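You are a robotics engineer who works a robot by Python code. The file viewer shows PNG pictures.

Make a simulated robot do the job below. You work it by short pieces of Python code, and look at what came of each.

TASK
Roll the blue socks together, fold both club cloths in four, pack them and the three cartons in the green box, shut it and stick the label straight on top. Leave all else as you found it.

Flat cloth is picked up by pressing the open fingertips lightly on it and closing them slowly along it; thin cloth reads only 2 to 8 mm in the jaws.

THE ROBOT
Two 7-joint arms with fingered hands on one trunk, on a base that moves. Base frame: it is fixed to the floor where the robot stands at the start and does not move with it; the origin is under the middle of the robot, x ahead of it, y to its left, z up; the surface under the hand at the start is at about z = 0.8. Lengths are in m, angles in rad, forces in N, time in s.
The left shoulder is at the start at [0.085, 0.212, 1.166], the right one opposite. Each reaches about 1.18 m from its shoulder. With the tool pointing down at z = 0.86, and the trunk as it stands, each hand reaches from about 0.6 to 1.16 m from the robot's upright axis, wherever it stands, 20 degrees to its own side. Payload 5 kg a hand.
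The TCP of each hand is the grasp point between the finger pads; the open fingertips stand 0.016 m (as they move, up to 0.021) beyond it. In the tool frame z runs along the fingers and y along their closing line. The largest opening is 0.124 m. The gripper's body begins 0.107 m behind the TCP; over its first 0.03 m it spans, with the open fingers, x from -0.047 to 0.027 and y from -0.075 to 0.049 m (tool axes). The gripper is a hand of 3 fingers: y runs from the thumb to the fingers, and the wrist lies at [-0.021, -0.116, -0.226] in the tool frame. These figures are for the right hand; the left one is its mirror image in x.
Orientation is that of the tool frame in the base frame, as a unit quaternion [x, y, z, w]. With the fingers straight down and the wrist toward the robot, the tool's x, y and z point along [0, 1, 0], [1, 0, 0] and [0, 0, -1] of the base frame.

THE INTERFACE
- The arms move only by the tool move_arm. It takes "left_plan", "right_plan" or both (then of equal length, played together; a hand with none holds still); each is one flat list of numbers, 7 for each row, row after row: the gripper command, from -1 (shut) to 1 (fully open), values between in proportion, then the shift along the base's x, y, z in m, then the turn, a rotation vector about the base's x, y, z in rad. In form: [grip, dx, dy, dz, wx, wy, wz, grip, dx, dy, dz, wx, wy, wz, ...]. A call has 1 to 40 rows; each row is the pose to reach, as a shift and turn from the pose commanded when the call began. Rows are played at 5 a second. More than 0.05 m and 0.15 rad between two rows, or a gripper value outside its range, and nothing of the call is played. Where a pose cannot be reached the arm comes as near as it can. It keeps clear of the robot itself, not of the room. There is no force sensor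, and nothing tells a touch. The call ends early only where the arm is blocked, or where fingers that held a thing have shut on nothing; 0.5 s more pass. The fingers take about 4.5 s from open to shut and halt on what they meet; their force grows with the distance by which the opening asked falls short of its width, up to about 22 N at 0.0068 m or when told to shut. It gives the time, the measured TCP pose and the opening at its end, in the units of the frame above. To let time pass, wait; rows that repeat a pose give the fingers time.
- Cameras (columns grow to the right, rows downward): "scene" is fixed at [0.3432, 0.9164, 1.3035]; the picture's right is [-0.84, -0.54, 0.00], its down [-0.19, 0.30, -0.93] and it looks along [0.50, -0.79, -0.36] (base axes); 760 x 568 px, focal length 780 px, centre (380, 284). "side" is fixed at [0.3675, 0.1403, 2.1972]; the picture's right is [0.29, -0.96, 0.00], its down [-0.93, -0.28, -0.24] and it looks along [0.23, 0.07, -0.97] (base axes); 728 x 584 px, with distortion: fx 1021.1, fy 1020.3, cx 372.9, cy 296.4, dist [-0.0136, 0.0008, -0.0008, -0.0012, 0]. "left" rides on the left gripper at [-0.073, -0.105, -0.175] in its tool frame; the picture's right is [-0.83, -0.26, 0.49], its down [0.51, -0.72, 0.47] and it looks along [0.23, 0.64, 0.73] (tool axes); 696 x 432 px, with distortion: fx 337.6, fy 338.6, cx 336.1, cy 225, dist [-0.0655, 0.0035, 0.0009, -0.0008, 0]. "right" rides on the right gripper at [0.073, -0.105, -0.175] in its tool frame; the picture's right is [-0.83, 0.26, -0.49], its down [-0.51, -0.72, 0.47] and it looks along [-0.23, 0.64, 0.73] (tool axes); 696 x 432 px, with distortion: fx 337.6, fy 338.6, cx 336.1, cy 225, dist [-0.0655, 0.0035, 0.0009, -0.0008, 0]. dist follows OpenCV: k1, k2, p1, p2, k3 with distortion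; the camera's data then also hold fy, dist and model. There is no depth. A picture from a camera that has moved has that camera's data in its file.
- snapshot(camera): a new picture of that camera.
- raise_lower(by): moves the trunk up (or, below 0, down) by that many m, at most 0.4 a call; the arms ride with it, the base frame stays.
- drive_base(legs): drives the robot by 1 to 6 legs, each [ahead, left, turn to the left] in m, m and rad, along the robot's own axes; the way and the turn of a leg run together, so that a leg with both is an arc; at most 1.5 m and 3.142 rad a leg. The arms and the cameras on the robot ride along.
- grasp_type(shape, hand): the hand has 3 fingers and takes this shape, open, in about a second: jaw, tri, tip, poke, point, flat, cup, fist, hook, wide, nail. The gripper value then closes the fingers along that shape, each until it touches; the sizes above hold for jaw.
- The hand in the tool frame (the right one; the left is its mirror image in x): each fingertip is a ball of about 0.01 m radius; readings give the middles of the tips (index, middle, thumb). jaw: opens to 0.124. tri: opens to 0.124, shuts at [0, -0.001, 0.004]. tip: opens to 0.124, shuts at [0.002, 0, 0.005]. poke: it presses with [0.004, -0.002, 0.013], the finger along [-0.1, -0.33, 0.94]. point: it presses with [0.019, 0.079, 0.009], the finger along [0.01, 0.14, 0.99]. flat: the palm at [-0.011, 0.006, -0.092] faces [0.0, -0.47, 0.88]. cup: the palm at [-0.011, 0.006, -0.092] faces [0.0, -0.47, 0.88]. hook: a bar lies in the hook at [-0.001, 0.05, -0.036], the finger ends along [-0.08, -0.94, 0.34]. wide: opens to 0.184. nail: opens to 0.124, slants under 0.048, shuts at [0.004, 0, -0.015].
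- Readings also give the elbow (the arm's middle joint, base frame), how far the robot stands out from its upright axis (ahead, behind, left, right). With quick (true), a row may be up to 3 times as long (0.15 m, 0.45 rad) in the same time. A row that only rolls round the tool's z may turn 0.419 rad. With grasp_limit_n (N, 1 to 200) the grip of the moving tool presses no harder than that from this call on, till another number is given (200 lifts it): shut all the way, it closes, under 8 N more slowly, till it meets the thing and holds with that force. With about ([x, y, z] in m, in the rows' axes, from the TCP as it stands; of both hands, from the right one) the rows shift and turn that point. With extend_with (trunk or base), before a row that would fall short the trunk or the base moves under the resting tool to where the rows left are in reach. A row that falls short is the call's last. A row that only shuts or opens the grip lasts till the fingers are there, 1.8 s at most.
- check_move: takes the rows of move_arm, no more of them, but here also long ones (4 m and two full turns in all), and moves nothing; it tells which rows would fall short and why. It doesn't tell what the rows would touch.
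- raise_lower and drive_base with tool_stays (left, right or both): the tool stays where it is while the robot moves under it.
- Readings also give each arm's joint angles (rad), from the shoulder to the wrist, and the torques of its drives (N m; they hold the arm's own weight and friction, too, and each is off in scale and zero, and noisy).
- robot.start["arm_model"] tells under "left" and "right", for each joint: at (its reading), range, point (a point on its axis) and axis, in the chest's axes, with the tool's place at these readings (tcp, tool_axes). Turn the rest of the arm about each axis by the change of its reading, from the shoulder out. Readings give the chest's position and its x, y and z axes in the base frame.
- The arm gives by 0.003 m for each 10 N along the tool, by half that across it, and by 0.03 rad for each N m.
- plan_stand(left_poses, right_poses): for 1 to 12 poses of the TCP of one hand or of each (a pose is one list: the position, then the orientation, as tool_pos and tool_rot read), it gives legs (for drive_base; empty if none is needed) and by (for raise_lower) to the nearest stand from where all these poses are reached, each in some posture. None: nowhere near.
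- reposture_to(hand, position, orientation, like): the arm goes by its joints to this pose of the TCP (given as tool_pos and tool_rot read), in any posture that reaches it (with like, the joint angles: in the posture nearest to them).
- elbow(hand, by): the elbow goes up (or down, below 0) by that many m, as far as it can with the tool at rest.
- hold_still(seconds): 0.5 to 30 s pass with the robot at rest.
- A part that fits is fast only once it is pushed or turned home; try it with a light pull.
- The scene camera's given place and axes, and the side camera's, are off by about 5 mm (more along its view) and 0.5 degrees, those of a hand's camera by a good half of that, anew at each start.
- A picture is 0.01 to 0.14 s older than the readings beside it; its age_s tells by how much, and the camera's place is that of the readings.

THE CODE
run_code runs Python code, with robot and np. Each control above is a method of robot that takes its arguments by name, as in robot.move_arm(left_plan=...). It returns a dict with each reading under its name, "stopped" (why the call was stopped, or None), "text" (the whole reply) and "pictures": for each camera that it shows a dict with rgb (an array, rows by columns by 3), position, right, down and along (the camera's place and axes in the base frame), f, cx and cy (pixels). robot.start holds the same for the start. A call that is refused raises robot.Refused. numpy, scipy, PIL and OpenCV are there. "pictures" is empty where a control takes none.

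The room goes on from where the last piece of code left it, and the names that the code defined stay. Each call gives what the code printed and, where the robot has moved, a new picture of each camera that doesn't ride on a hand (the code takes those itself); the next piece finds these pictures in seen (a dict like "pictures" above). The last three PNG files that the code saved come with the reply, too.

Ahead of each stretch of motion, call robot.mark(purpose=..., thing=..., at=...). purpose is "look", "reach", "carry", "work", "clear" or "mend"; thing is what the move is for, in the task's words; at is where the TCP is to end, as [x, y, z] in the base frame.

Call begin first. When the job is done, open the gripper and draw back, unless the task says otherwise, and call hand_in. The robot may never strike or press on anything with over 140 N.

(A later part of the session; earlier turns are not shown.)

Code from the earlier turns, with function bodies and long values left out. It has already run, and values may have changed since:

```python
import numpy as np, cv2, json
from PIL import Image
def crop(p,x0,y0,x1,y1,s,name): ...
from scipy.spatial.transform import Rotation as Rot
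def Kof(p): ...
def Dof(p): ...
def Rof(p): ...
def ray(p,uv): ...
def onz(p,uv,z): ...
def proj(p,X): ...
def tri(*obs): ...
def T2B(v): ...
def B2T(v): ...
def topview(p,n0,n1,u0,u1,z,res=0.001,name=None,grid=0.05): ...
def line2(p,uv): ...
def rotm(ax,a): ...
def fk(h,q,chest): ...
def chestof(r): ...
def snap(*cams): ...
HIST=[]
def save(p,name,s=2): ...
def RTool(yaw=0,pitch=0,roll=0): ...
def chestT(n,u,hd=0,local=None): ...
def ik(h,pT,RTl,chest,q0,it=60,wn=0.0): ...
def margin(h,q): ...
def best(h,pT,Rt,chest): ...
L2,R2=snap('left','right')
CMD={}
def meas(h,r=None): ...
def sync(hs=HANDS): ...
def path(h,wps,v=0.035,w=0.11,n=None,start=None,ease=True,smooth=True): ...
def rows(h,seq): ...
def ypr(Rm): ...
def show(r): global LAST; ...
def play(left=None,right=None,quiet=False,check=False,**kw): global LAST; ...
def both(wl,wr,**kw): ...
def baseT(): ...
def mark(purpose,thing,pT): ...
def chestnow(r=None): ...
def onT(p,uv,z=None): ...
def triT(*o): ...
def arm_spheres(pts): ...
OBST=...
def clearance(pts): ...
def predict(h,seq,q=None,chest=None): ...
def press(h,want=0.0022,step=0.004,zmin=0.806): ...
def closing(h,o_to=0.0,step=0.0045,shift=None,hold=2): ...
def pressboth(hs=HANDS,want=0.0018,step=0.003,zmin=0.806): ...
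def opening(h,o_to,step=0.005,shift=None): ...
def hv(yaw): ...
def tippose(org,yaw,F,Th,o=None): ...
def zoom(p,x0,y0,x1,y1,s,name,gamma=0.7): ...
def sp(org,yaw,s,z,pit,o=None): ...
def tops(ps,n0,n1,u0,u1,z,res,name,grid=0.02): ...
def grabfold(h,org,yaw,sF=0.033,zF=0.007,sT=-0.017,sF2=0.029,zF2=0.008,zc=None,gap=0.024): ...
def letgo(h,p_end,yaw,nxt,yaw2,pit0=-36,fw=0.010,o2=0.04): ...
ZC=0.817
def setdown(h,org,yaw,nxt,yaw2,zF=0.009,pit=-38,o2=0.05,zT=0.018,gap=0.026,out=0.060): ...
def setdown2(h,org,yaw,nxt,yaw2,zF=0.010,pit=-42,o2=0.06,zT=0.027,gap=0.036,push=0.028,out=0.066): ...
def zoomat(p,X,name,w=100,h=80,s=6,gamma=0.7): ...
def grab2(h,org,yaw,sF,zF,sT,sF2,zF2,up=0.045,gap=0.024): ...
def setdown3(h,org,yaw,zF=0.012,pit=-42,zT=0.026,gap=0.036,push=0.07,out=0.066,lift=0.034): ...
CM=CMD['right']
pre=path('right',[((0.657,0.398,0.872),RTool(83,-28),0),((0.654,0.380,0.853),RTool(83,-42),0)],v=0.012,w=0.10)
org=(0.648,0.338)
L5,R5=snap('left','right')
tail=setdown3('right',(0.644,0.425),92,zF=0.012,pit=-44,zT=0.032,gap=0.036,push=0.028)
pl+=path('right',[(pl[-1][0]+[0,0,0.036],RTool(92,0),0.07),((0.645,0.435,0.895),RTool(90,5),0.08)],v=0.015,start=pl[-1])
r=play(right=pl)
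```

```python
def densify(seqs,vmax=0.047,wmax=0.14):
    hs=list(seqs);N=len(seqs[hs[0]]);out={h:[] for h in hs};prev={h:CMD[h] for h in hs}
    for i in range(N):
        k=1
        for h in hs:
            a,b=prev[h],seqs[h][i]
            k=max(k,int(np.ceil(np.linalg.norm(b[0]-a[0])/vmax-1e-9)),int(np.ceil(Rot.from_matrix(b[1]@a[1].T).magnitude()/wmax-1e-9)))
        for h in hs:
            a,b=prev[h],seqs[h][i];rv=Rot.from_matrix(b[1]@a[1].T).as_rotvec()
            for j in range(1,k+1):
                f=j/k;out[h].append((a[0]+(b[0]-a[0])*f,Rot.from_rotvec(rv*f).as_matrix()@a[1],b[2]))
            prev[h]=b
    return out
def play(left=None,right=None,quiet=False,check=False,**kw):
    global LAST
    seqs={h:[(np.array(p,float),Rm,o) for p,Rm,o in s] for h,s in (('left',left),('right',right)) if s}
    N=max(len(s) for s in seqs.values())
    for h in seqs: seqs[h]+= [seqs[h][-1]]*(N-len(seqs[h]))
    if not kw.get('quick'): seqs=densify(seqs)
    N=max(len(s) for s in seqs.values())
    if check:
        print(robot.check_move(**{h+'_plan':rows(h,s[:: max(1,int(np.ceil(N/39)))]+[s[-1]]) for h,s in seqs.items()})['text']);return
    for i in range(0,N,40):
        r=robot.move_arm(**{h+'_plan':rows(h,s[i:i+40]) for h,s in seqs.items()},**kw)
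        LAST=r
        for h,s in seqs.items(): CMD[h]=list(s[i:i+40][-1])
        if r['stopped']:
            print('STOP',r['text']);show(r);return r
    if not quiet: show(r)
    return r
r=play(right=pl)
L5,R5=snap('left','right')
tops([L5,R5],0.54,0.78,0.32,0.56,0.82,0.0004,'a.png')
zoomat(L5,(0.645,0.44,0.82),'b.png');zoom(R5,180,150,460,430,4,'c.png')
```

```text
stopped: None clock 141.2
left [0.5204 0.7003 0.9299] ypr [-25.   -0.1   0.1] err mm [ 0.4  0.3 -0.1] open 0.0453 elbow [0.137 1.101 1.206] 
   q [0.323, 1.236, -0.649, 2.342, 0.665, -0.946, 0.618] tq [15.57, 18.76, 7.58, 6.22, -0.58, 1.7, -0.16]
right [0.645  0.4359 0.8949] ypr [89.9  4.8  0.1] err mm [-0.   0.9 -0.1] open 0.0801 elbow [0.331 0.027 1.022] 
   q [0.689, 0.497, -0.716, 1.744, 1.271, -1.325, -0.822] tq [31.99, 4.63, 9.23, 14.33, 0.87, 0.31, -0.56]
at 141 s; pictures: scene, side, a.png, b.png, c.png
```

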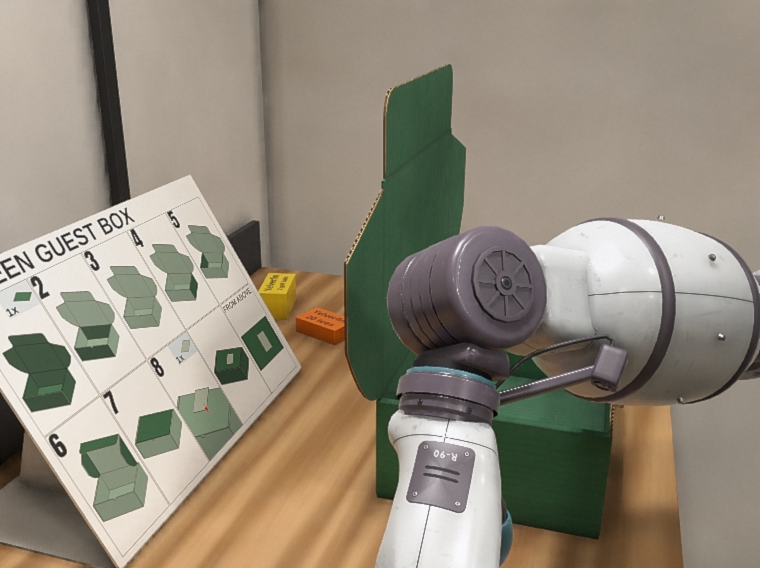

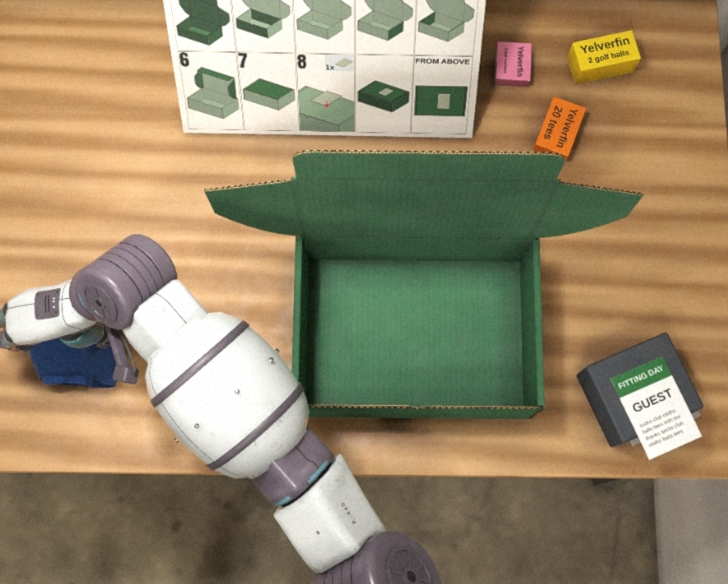

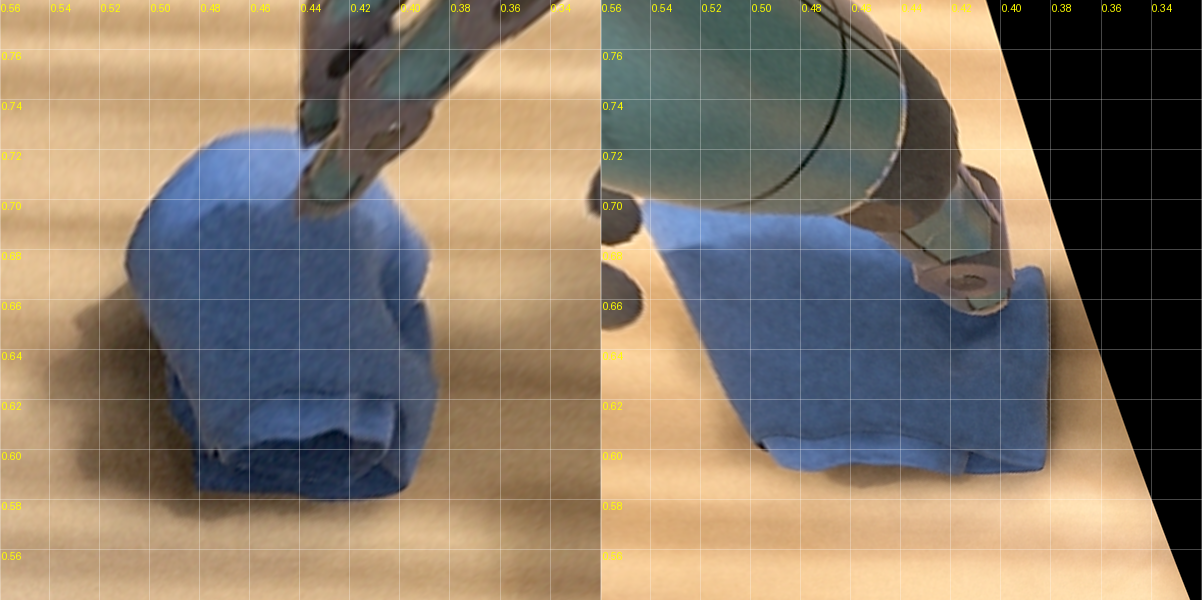

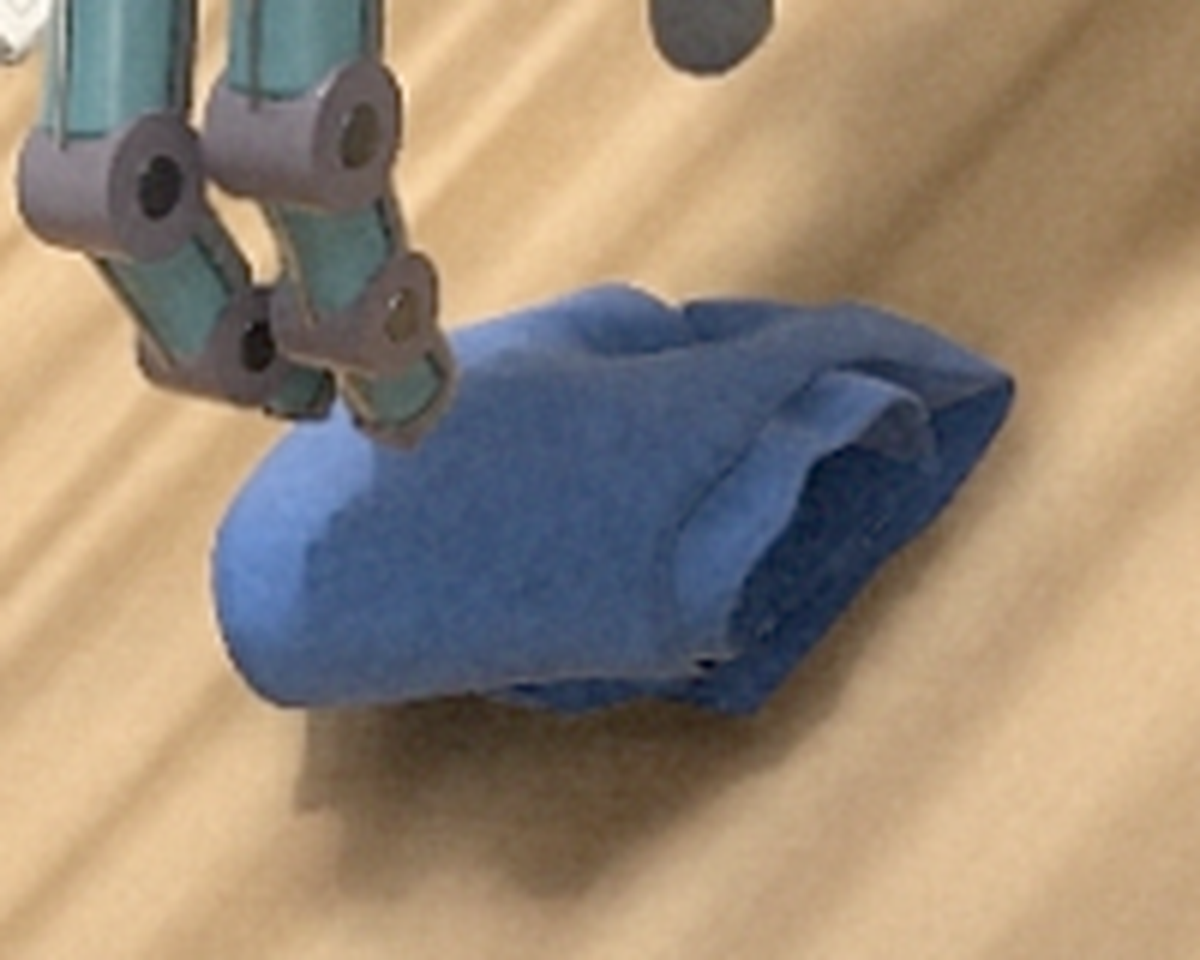

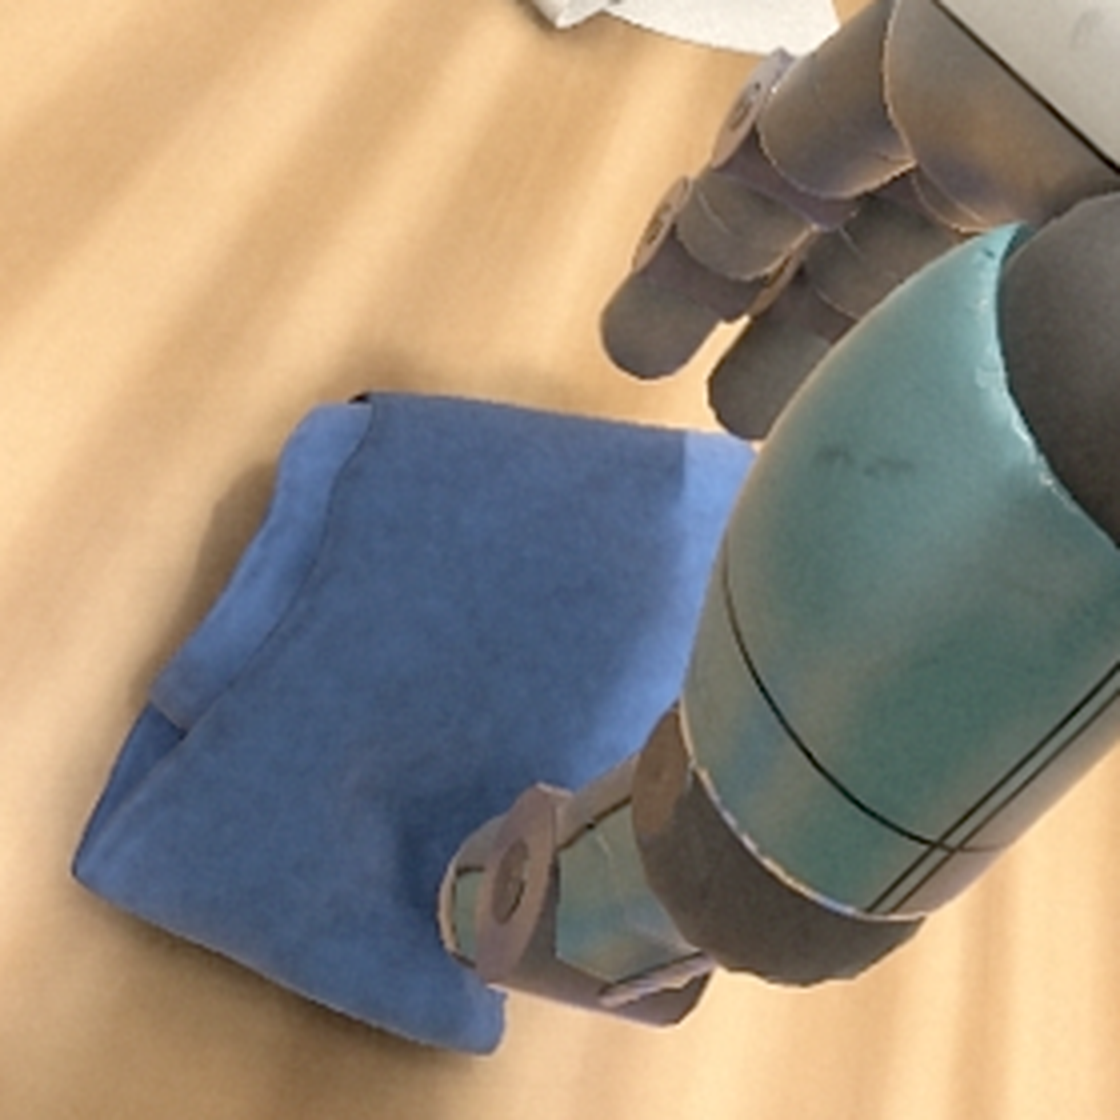

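```python
def swivels(h,pT,Rt,chest,q0,N=14):
    "solutions along the self-motion"
    out=[]
    q,e,pts=ik(h,np.array(pT,float),Rt,chest,q0)
    if e>1e-3:
        b=best(h,pT,Rt,chest)
        if b is None:return out
        q=b[1]
    for sg in (1,-1):
        qq=q.copy();nprev=None
        for k in range(N):
            p,Rm,pts,axs=fk(h,qq,chest)
            if k or sg==1: out.append((qq.copy(),pts))
            J=np.r_[np.cross(axs,p-pts).T,0.3*axs.T];nv=np.linalg.svd(J)[2][-1]
            if nprev is None: nv=nv*np.sign(nv[2])*sg
            elif nv@nprev<0: nv=-nv
            nprev=nv;q2=qq+0.2*nv
            if margin(h,q2)<0.02:break
            qq,e,_=ik(h,np.array(pT,float),Rt,chest,q2)
            if e>1e-3:break
    return out
q0=LAST['right_joint angles']
for ub in (0.44,0.62,0.78):
    ch=chestT(0.07,ub)
    for pit,z in ((45,0.84),(35,0.84),(25,0.84),(-45,0.87),(-60,0.87),(-75,0.87)):
        sol=swivels('right',(0.645,0.46,z),RTool(92,pit),ch,q0)
        sc=[(min(min(clearance(p).values()),0.05)+0.05*min(margin('right',q),0.4),q,p) for q,p in sol]
        if not sc: print(ub,pit,'none');continue
        s,q,p=max(sc,key=lambda x:x[0])
        print(ub,pit,'clear',min(clearance(p).values()),'margin',round(margin('right',q),2),'elbow',np.round(p[3],2),np.round(q,2))
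```

```text
0.44 45 clear 0.016 margin 0.34 elbow [0.23 0.24 0.92] [ 0.39 -0.03  0.06  1.4   1.39 -1.67 -1.51]
0.44 35 clear 0.031 margin 0.35 elbow [0.23 0.24 0.92] [ 0.39 -0.01 -0.    1.48  1.25 -1.65 -1.42]
0.44 25 clear 0.039 margin 0.44 elbow [0.24 0.19 0.93] [ 0.41  0.09 -0.17  1.56  1.2  -1.56 -1.3 ]
0.44 -45 clear 0.141 margin 0.41 elbow [0.5  0.13 1.17] [ 1.26  0.28 -1.54  1.53  1.1  -1.59 -0.33]
0.44 -60 clear 0.17 margin 0.41 elbow [0.54 0.21 1.25] [ 1.46  0.12 -1.88  1.4   1.28 -1.59 -0.23]
0.44 -75 clear 0.17 margin 0.33 elbow [0.54 0.29 1.27] [ 1.52 -0.06 -2.09  1.24  1.39 -1.67 -0.22]
0.62 45 clear 0.016 margin 0.35 elbow [0.23 0.25 0.95] [ 0.41  0.33 -0.04  1.31  1.76 -1.66 -1.58]
0.62 35 clear 0.033 margin 0.41 elbow [0.23 0.24 0.95] [ 0.41  0.37 -0.1   1.41  1.65 -1.6  -1.49]
0.62 25 clear 0.039 margin 0.71 elbow [0.25 0.13 1.02] [ 0.51  0.65 -0.49  1.51  1.79 -1.3  -1.42]
0.62 -45 clear 0.173 margin 0.45 elbow [0.44 0.16 1.19] [ 1.22  0.62 -1.48  1.72  1.08 -1.56 -0.48]
0.62 -60 clear 0.189 margin 0.44 elbow [0.5  0.22 1.26] [ 1.46  0.47 -1.86  1.65  1.17 -1.57 -0.32]
0.62 -75 clear 0.17 margin 0.4 elbow [0.54 0.31 1.3 ] [ 1.59  0.27 -2.17  1.54  1.3  -1.59 -0.22]
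0.78 45 clear 0.016 margin 0.42 elbow [0.26 0.26 1.06] [ 0.56  0.74 -0.49  1.07  2.29 -1.59 -1.84]
0.78 35 clear 0.033 margin 0.46 elbow [0.24 0.26 1.05] [ 0.51  0.74 -0.38  1.21  2.07 -1.54 -1.72]
0.78 25 clear 0.039 margin 0.55 elbow [0.24 0.24 1.06] [ 0.51  0.79 -0.42  1.33  1.95 -1.46 -1.62]
0.78 -45 clear 0.219 margin 0.44 elbow [0.35 0.23 1.18] [ 1.05  0.86 -1.25  1.76  1.03 -1.56 -0.74]
0.78 -60 clear 0.213 margin 0.42 elbow [0.42 0.26 1.23] [ 1.33  0.77 -1.68  1.73  1.01 -1.59 -0.54]
0.78 -75 clear 0.17 margin 0.42 elbow [0.49 0.33 1.29] [ 1.56  0.59 -2.1   1.66  1.09 -1.59 -0.36]
at 141 s; pictures: none, as the robot has not moved
```

```python
zoom(R5,0,0,696,432,2,'a.png',0.7);zoom(L5,0,0,696,432,2,'b.png',0.6)
```

```text
at 141 s; pictures: a.png, b.png
```

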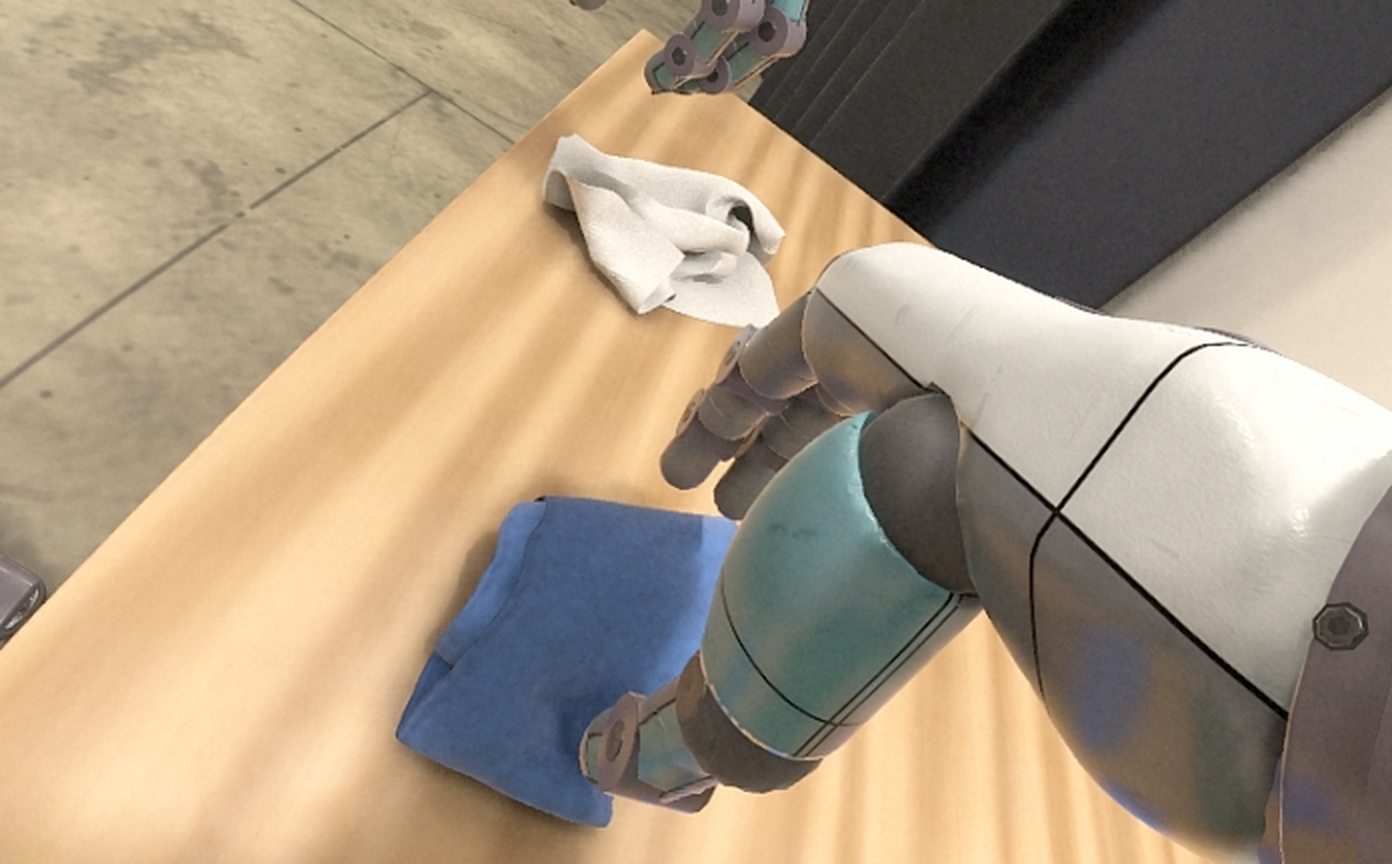

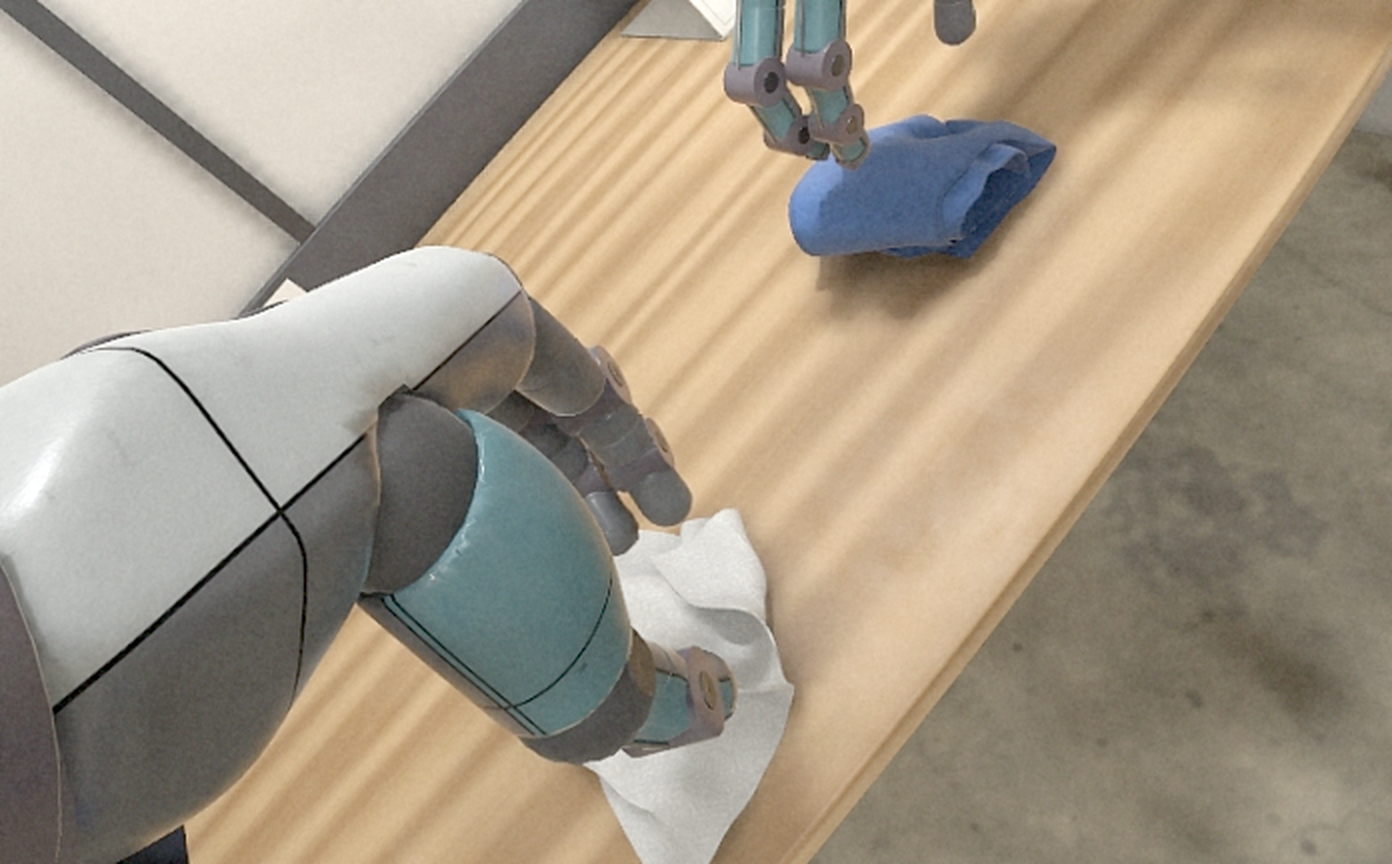

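```python
for p,uvs in [(L2,[(0,80),(115,158)]),(R5,[(555,152),(690,42)])]:
    for uv in uvs:
        o,d=ray(p,uv);o=B2T(o);d=B2T(d);print('on back wall',o+d*(1.21-o[0])/d[0])
for uv in [(445,100),(530,5),(378,52),(432,0)]:
    o,d=ray(R5,uv);o=B2T(o);d=B2T(d);print(uv,[np.round(o+d*(u_-o[1])/d[1],2) for u_ in(1.2,1.5,1.9)])
mark('work','blue socks',CMD['right'][0])
r=robot.drive_base(legs=[[0,0.27,0]],tool_stays='right');LAST=r;sync();show(r)
```

```text
on back wall [1.21   1.2611 1.4019]
on back wall [1.21   1.2639 1.174 ]
on back wall [1.21   1.2597 0.8574]
on back wall [1.21   1.2874 1.2348]
(445, 100) [array([0.84, 1.2 , 0.79]), array([0.93, 1.5 , 0.7 ]), array([1.06, 1.9 , 0.58])]
(530, 5) [array([0.84, 1.2 , 1.06]), array([0.92, 1.5 , 1.06]), array([1.04, 1.9 , 1.06])]
(378, 52) [array([0.63, 1.2 , 0.79]), array([0.65, 1.5 , 0.69]), array([0.68, 1.9 , 0.57])]
(432, 0) [array([0.66, 1.2 , 0.95]), array([0.69, 1.5 , 0.91]), array([0.73, 1.9 , 0.86])]
stopped: None clock 147.3
left [0.5198 0.972  0.9297] ypr [-25.1  -0.1   0.1] err mm [0. 0. 0.] open 0.0453 elbow [0.137 1.373 1.206] 
   q [0.323, 1.236, -0.649, 2.342, 0.665, -0.946, 0.618] tq [16.12, 18.44, 7.85, 6.92, -0.56, 1.69, -0.15]
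right [0.6454 0.4369 0.8944] ypr [89.8  4.8  0. ] err mm [0. 0. 0.] open 0.0801 elbow [0.247 0.164 1.083] 
   q [0.562, 0.829, -0.475, 1.655, 1.587, -1.401, -1.204] tq [27.27, 20.91, 11.06, 12.4, 1.22, -0.18, -0.7]
at 147 s; pictures: scene, side
```

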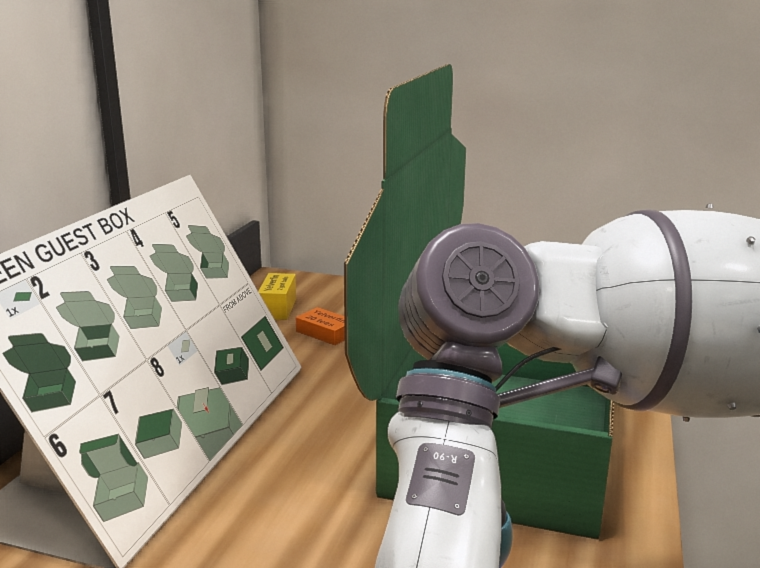

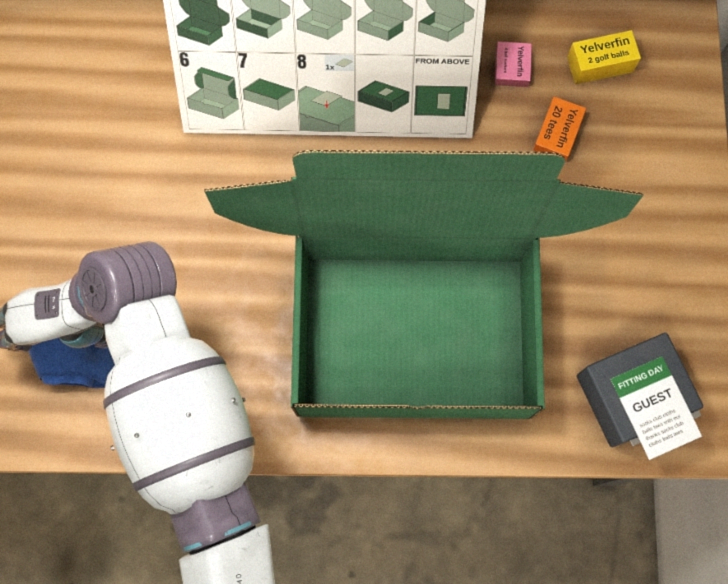

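```python
OBST['cab']=([0.62,1.25,0],[1.2,2.2,1.0]);OBST['cab2']=([0.84,1.25,0],[1.2,2.2,1.9]);OBST['back']=([1.19,-1,0],[2,2,3]);OBST['board']=([0.97,-0.11,0.8],[1.2,0.315,1.07])
def enh(p,x0,y0,x1,y1,s,name,lo=None,hi=None,ch=2):
    a=p['rgb'][y0:y1,x0:x1].astype(float)
    a=a[...,ch] if ch is not None else a.mean(2)
    lo=np.percentile(a,1) if lo is None else lo;hi=np.percentile(a,80) if hi is None else hi
    g=(255*np.clip((a-lo)/(hi-lo),0,1)**0.7).astype('u1')
    Image.fromarray(g).resize((int((x1-x0)*s),int((y1-y0)*s)),Image.BICUBIC).save(name)
enh(L5,440,45,540,140,10,'a.png')
Ls=[p for t,c,p in HIST if c=='left']
enh(Ls[-2],440,20,560,140,8,'b.png');enh(Ls[-3],440,20,560,140,8,'c.png')
```

```text
at 147 s; pictures: a.png, b.png, c.png
```

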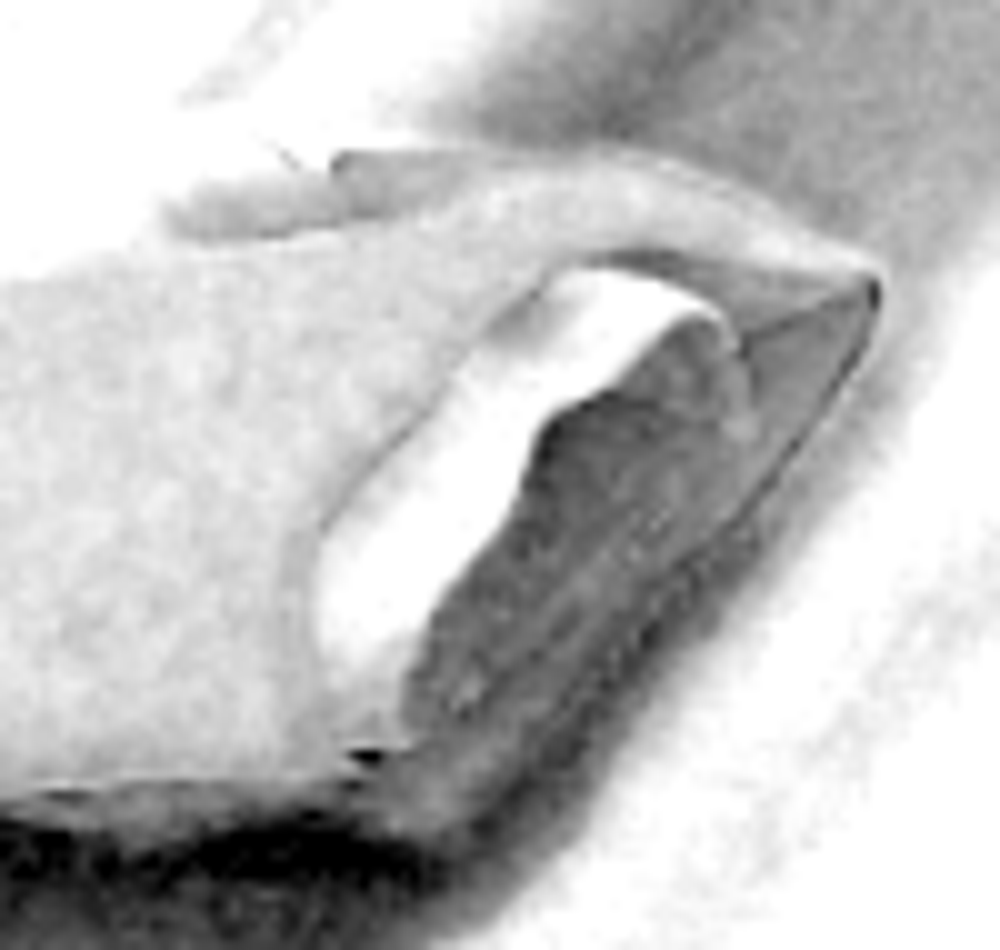

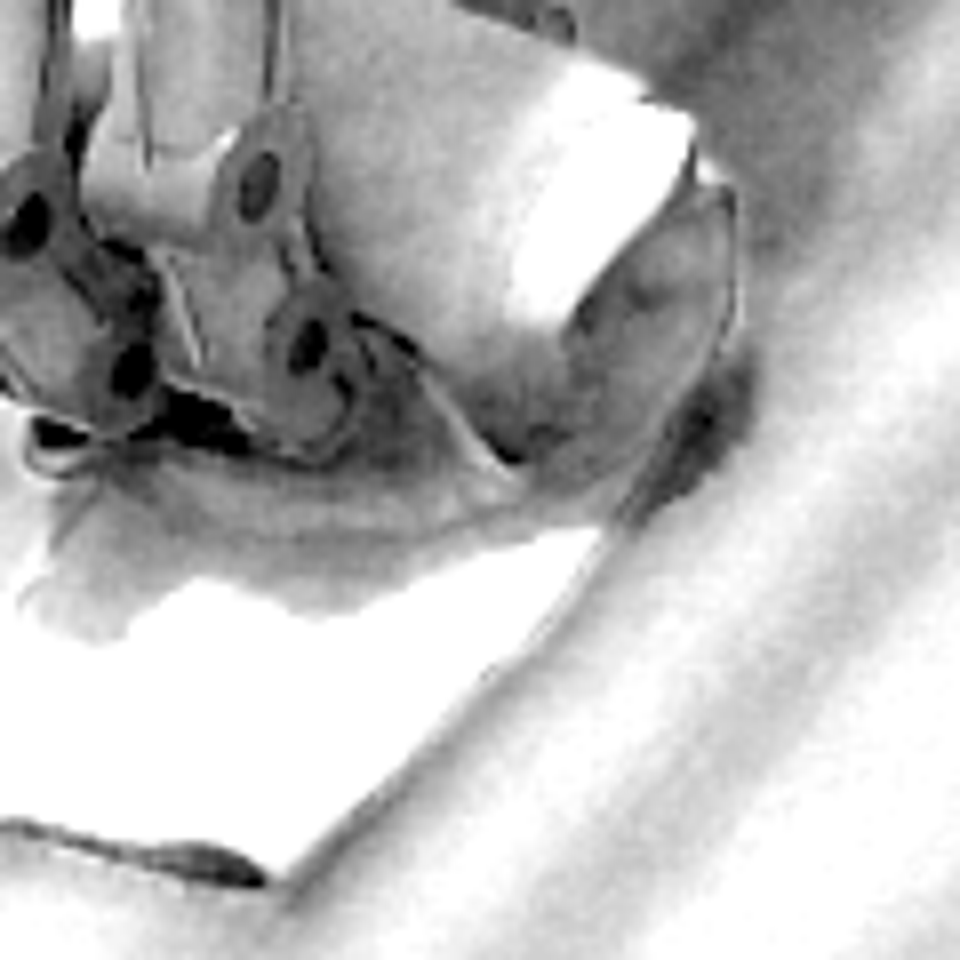

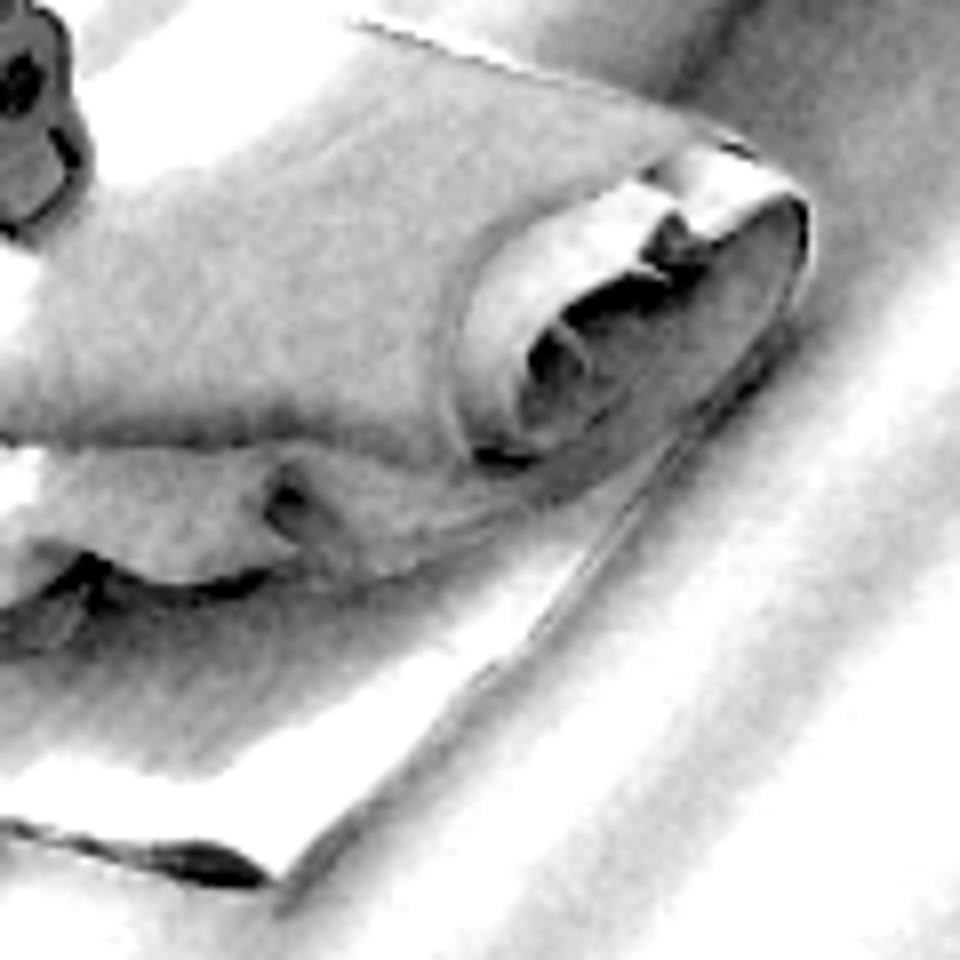

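```python
def grabcore(h,org,yaw,F0,T0,F1,T1,up=0.04):
    a=tippose(org,yaw,(F0[0],ZC+F0[1]),(T0[0],ZC+T0[1]))
    pl=path(h,[(a[0]+[0,0,up],a[1],a[2]),a],v=0.014)
    d0=np.linalg.norm(np.subtract(F0,T0));d1=np.linalg.norm(np.subtract(F1,T1))
    for f in np.linspace(0,1,int(np.ceil((d0-d1)/0.0052))+1)[1:]:
        F=np.add(F0,np.subtract(F1,F0)*f);T_=np.add(T0,np.subtract(T1,T0)*f)
        pl.append(tippose(org,yaw,(F[0],ZC+F[1]),(T_[0],ZC+T_[1])))
    return pl+[(pl[-1][0],pl[-1][1],0.0)]*2
org=(0.640,0.47)
pl=grabcore('right',org,98,(0.056,0.040),(-0.031,0.009),(0.017,0.031),(-0.010,0.012))
print(ypr(pl[-1][1]),pl[-1][0]);predict('right',pl)
r=play(right=pl);print(r['right_fingertips'])
L5,R5=snap('left','right');zoom(R5,180,150,460,430,4,'c.png');zoom(L5,348,0,696,216,4,'a.png')
```

```text
[98.  35.1  0. ] [0.6398 0.4717 0.8428]
right q [ 0.52  0.65 -0.38  1.27  1.98 -1.57 -1.66] elbow [0.254 0.228 1.025] err 0.0002 margin 0.43 {'table': 0.091, 'box': 0.051, 'lid': 0.018}
stopped: None clock 152.6
left [0.5197 0.972  0.9299] ypr [-25.1  -0.1   0.1] err mm [-0.1  0.   0.2] open 0.0453 elbow [0.137 1.373 1.206] 
   q [0.323, 1.236, -0.649, 2.342, 0.665, -0.946, 0.618] tq [15.41, 17.74, 7.99, 6.55, -0.55, 1.73, -0.21]
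right [0.6401 0.4712 0.8434] ypr [98.  35.1 -0.3] err mm [ 0.3 -0.5  0.6] open 0.0099 elbow [0.254 0.229 1.024] 
   q [0.513, 0.642, -0.367, 1.276, 1.967, -1.578, -1.662] tq [27.08, 19.2, 7.64, 13.57, 1.46, -0.63, -0.65]
[[0.0078, 0.0123, 0.0052], [-0.0144, 0.0123, 0.0042], [0.001, -0.0121, 0.0021]]
at 153 s; pictures: scene, side, c.png, a.png
```

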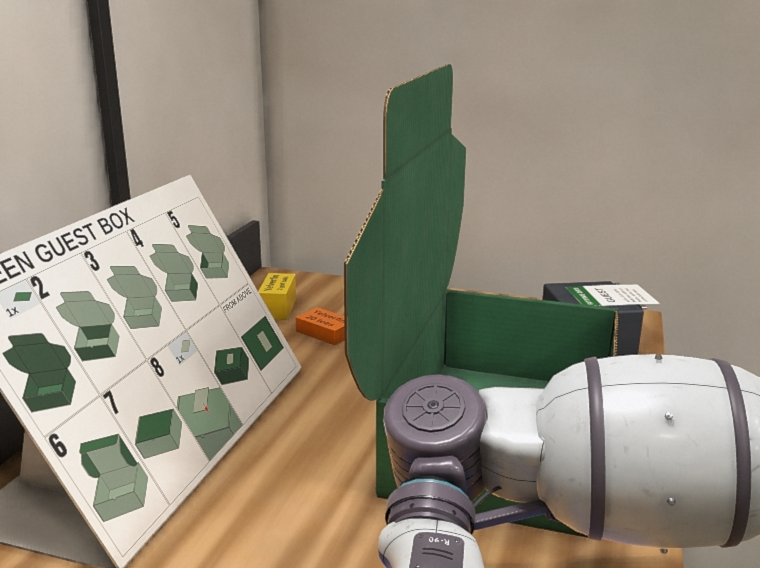

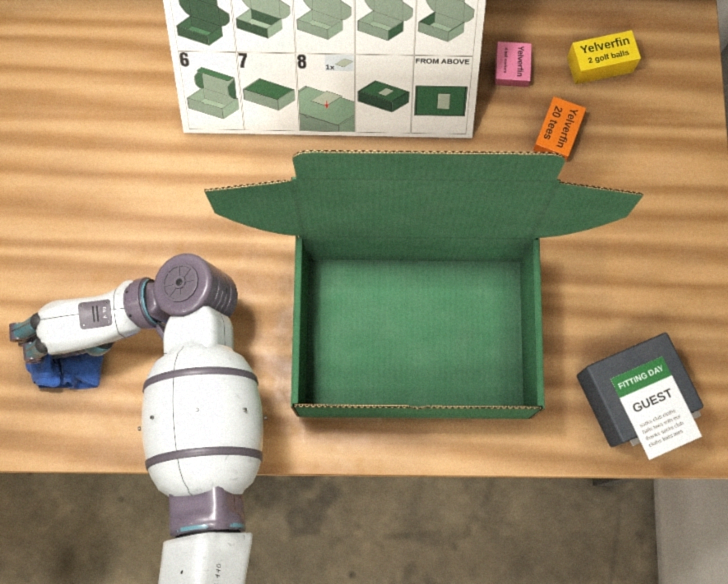

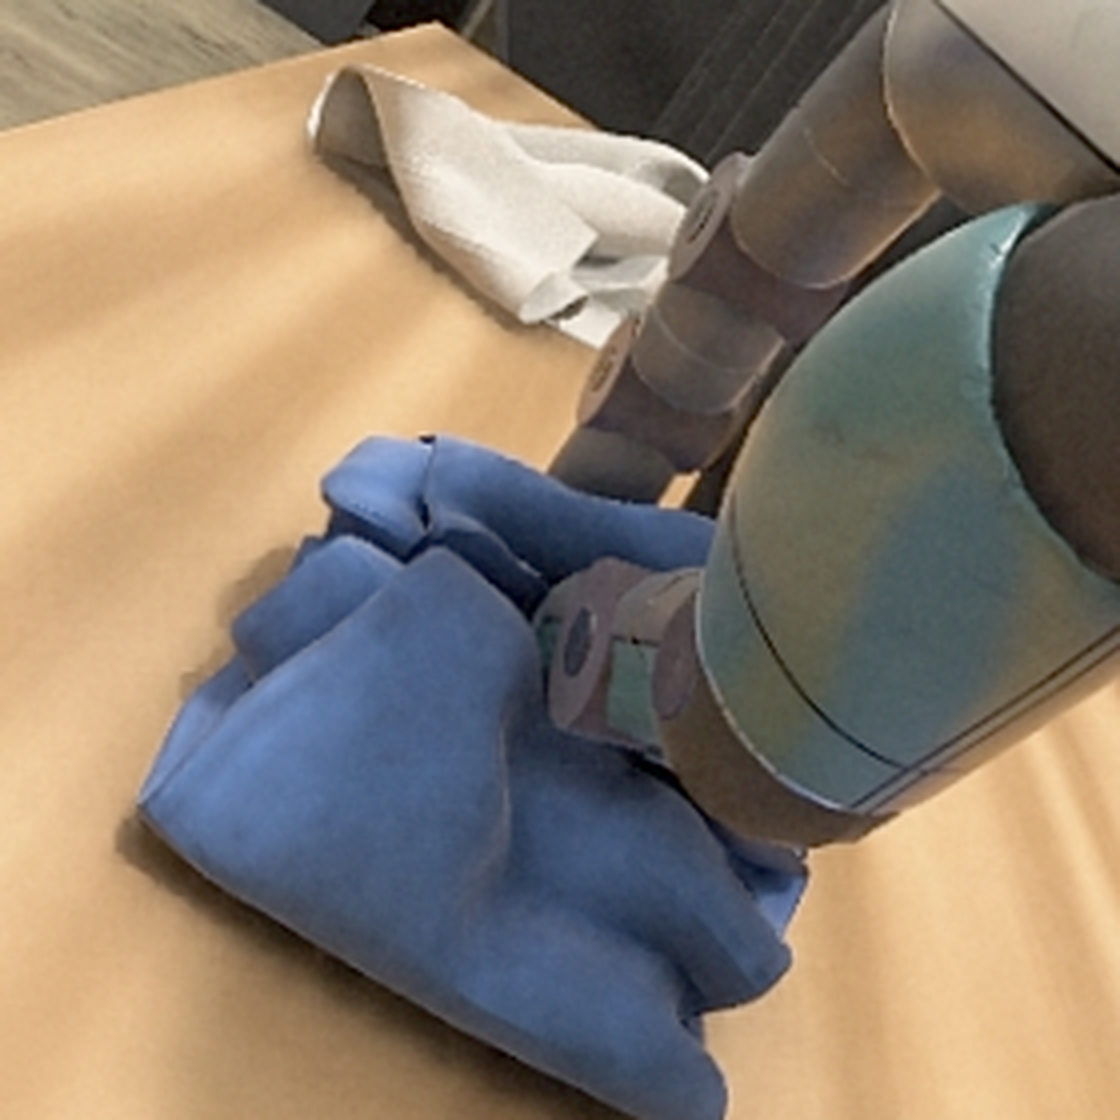

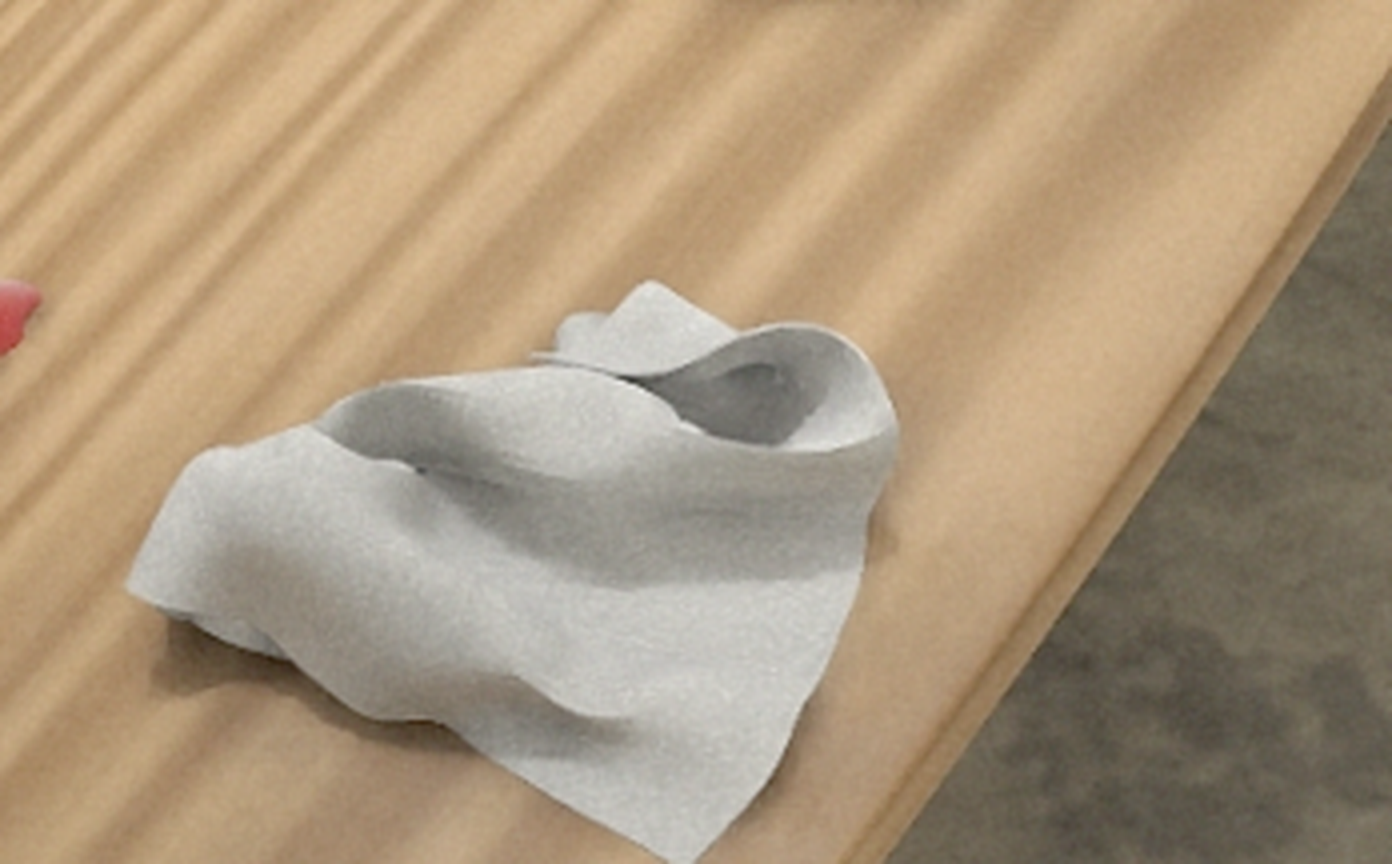

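```python
pl=path('right',[((0.640,0.475,0.885),RTool(98,25),0),((0.640,0.515,0.95),RTool(96,-5),0),((0.640,0.555,0.975),RTool(94,-25),0)],v=0.02,w=0.11)
predict('right',pl)
r=play(right=pl);print(r['right_fingertips'])
L5,R5=snap('left','right');zoom(R5,140,150,460,432,4,'c.png');zoom(L5,300,0,696,216,3.5,'a.png')
```

```text
right q [ 0.9   0.65 -0.82  1.87  1.16 -1.73 -0.72] elbow [0.371 0.235 1.107] err 0.0 margin 0.27 {'table': 0.112, 'box': 0.06, 'lid': 0.021}
stopped: None clock 155.8
left [0.5197 0.9719 0.9298] ypr [-25.1  -0.1   0.1] err mm [-0.  -0.1  0.1] open 0.0453 elbow [0.137 1.373 1.206] 
   q [0.325, 1.236, -0.649, 2.342, 0.665, -0.948, 0.618] tq [15.11, 19.71, 8.54, 7.24, -0.53, 1.91, -0.14]
right [0.6399 0.5546 0.975 ] ypr [ 93.8 -25.2   0.1] err mm [-0.1 -0.4  0. ] open 0.0027 elbow [0.371 0.235 1.107] 
   q [0.904, 0.653, -0.82, 1.876, 1.157, -1.74, -0.712] tq [32.81, 8.26, 11.85, 11.1, 0.35, -0.17, -0.76]
[[0.0088, 0.009, 0.0047], [-0.015, 0.0082, 0.0038], [0.0002, -0.0139, 0.0032]]
at 157 s; pictures: scene, side, c.png, a.png
```

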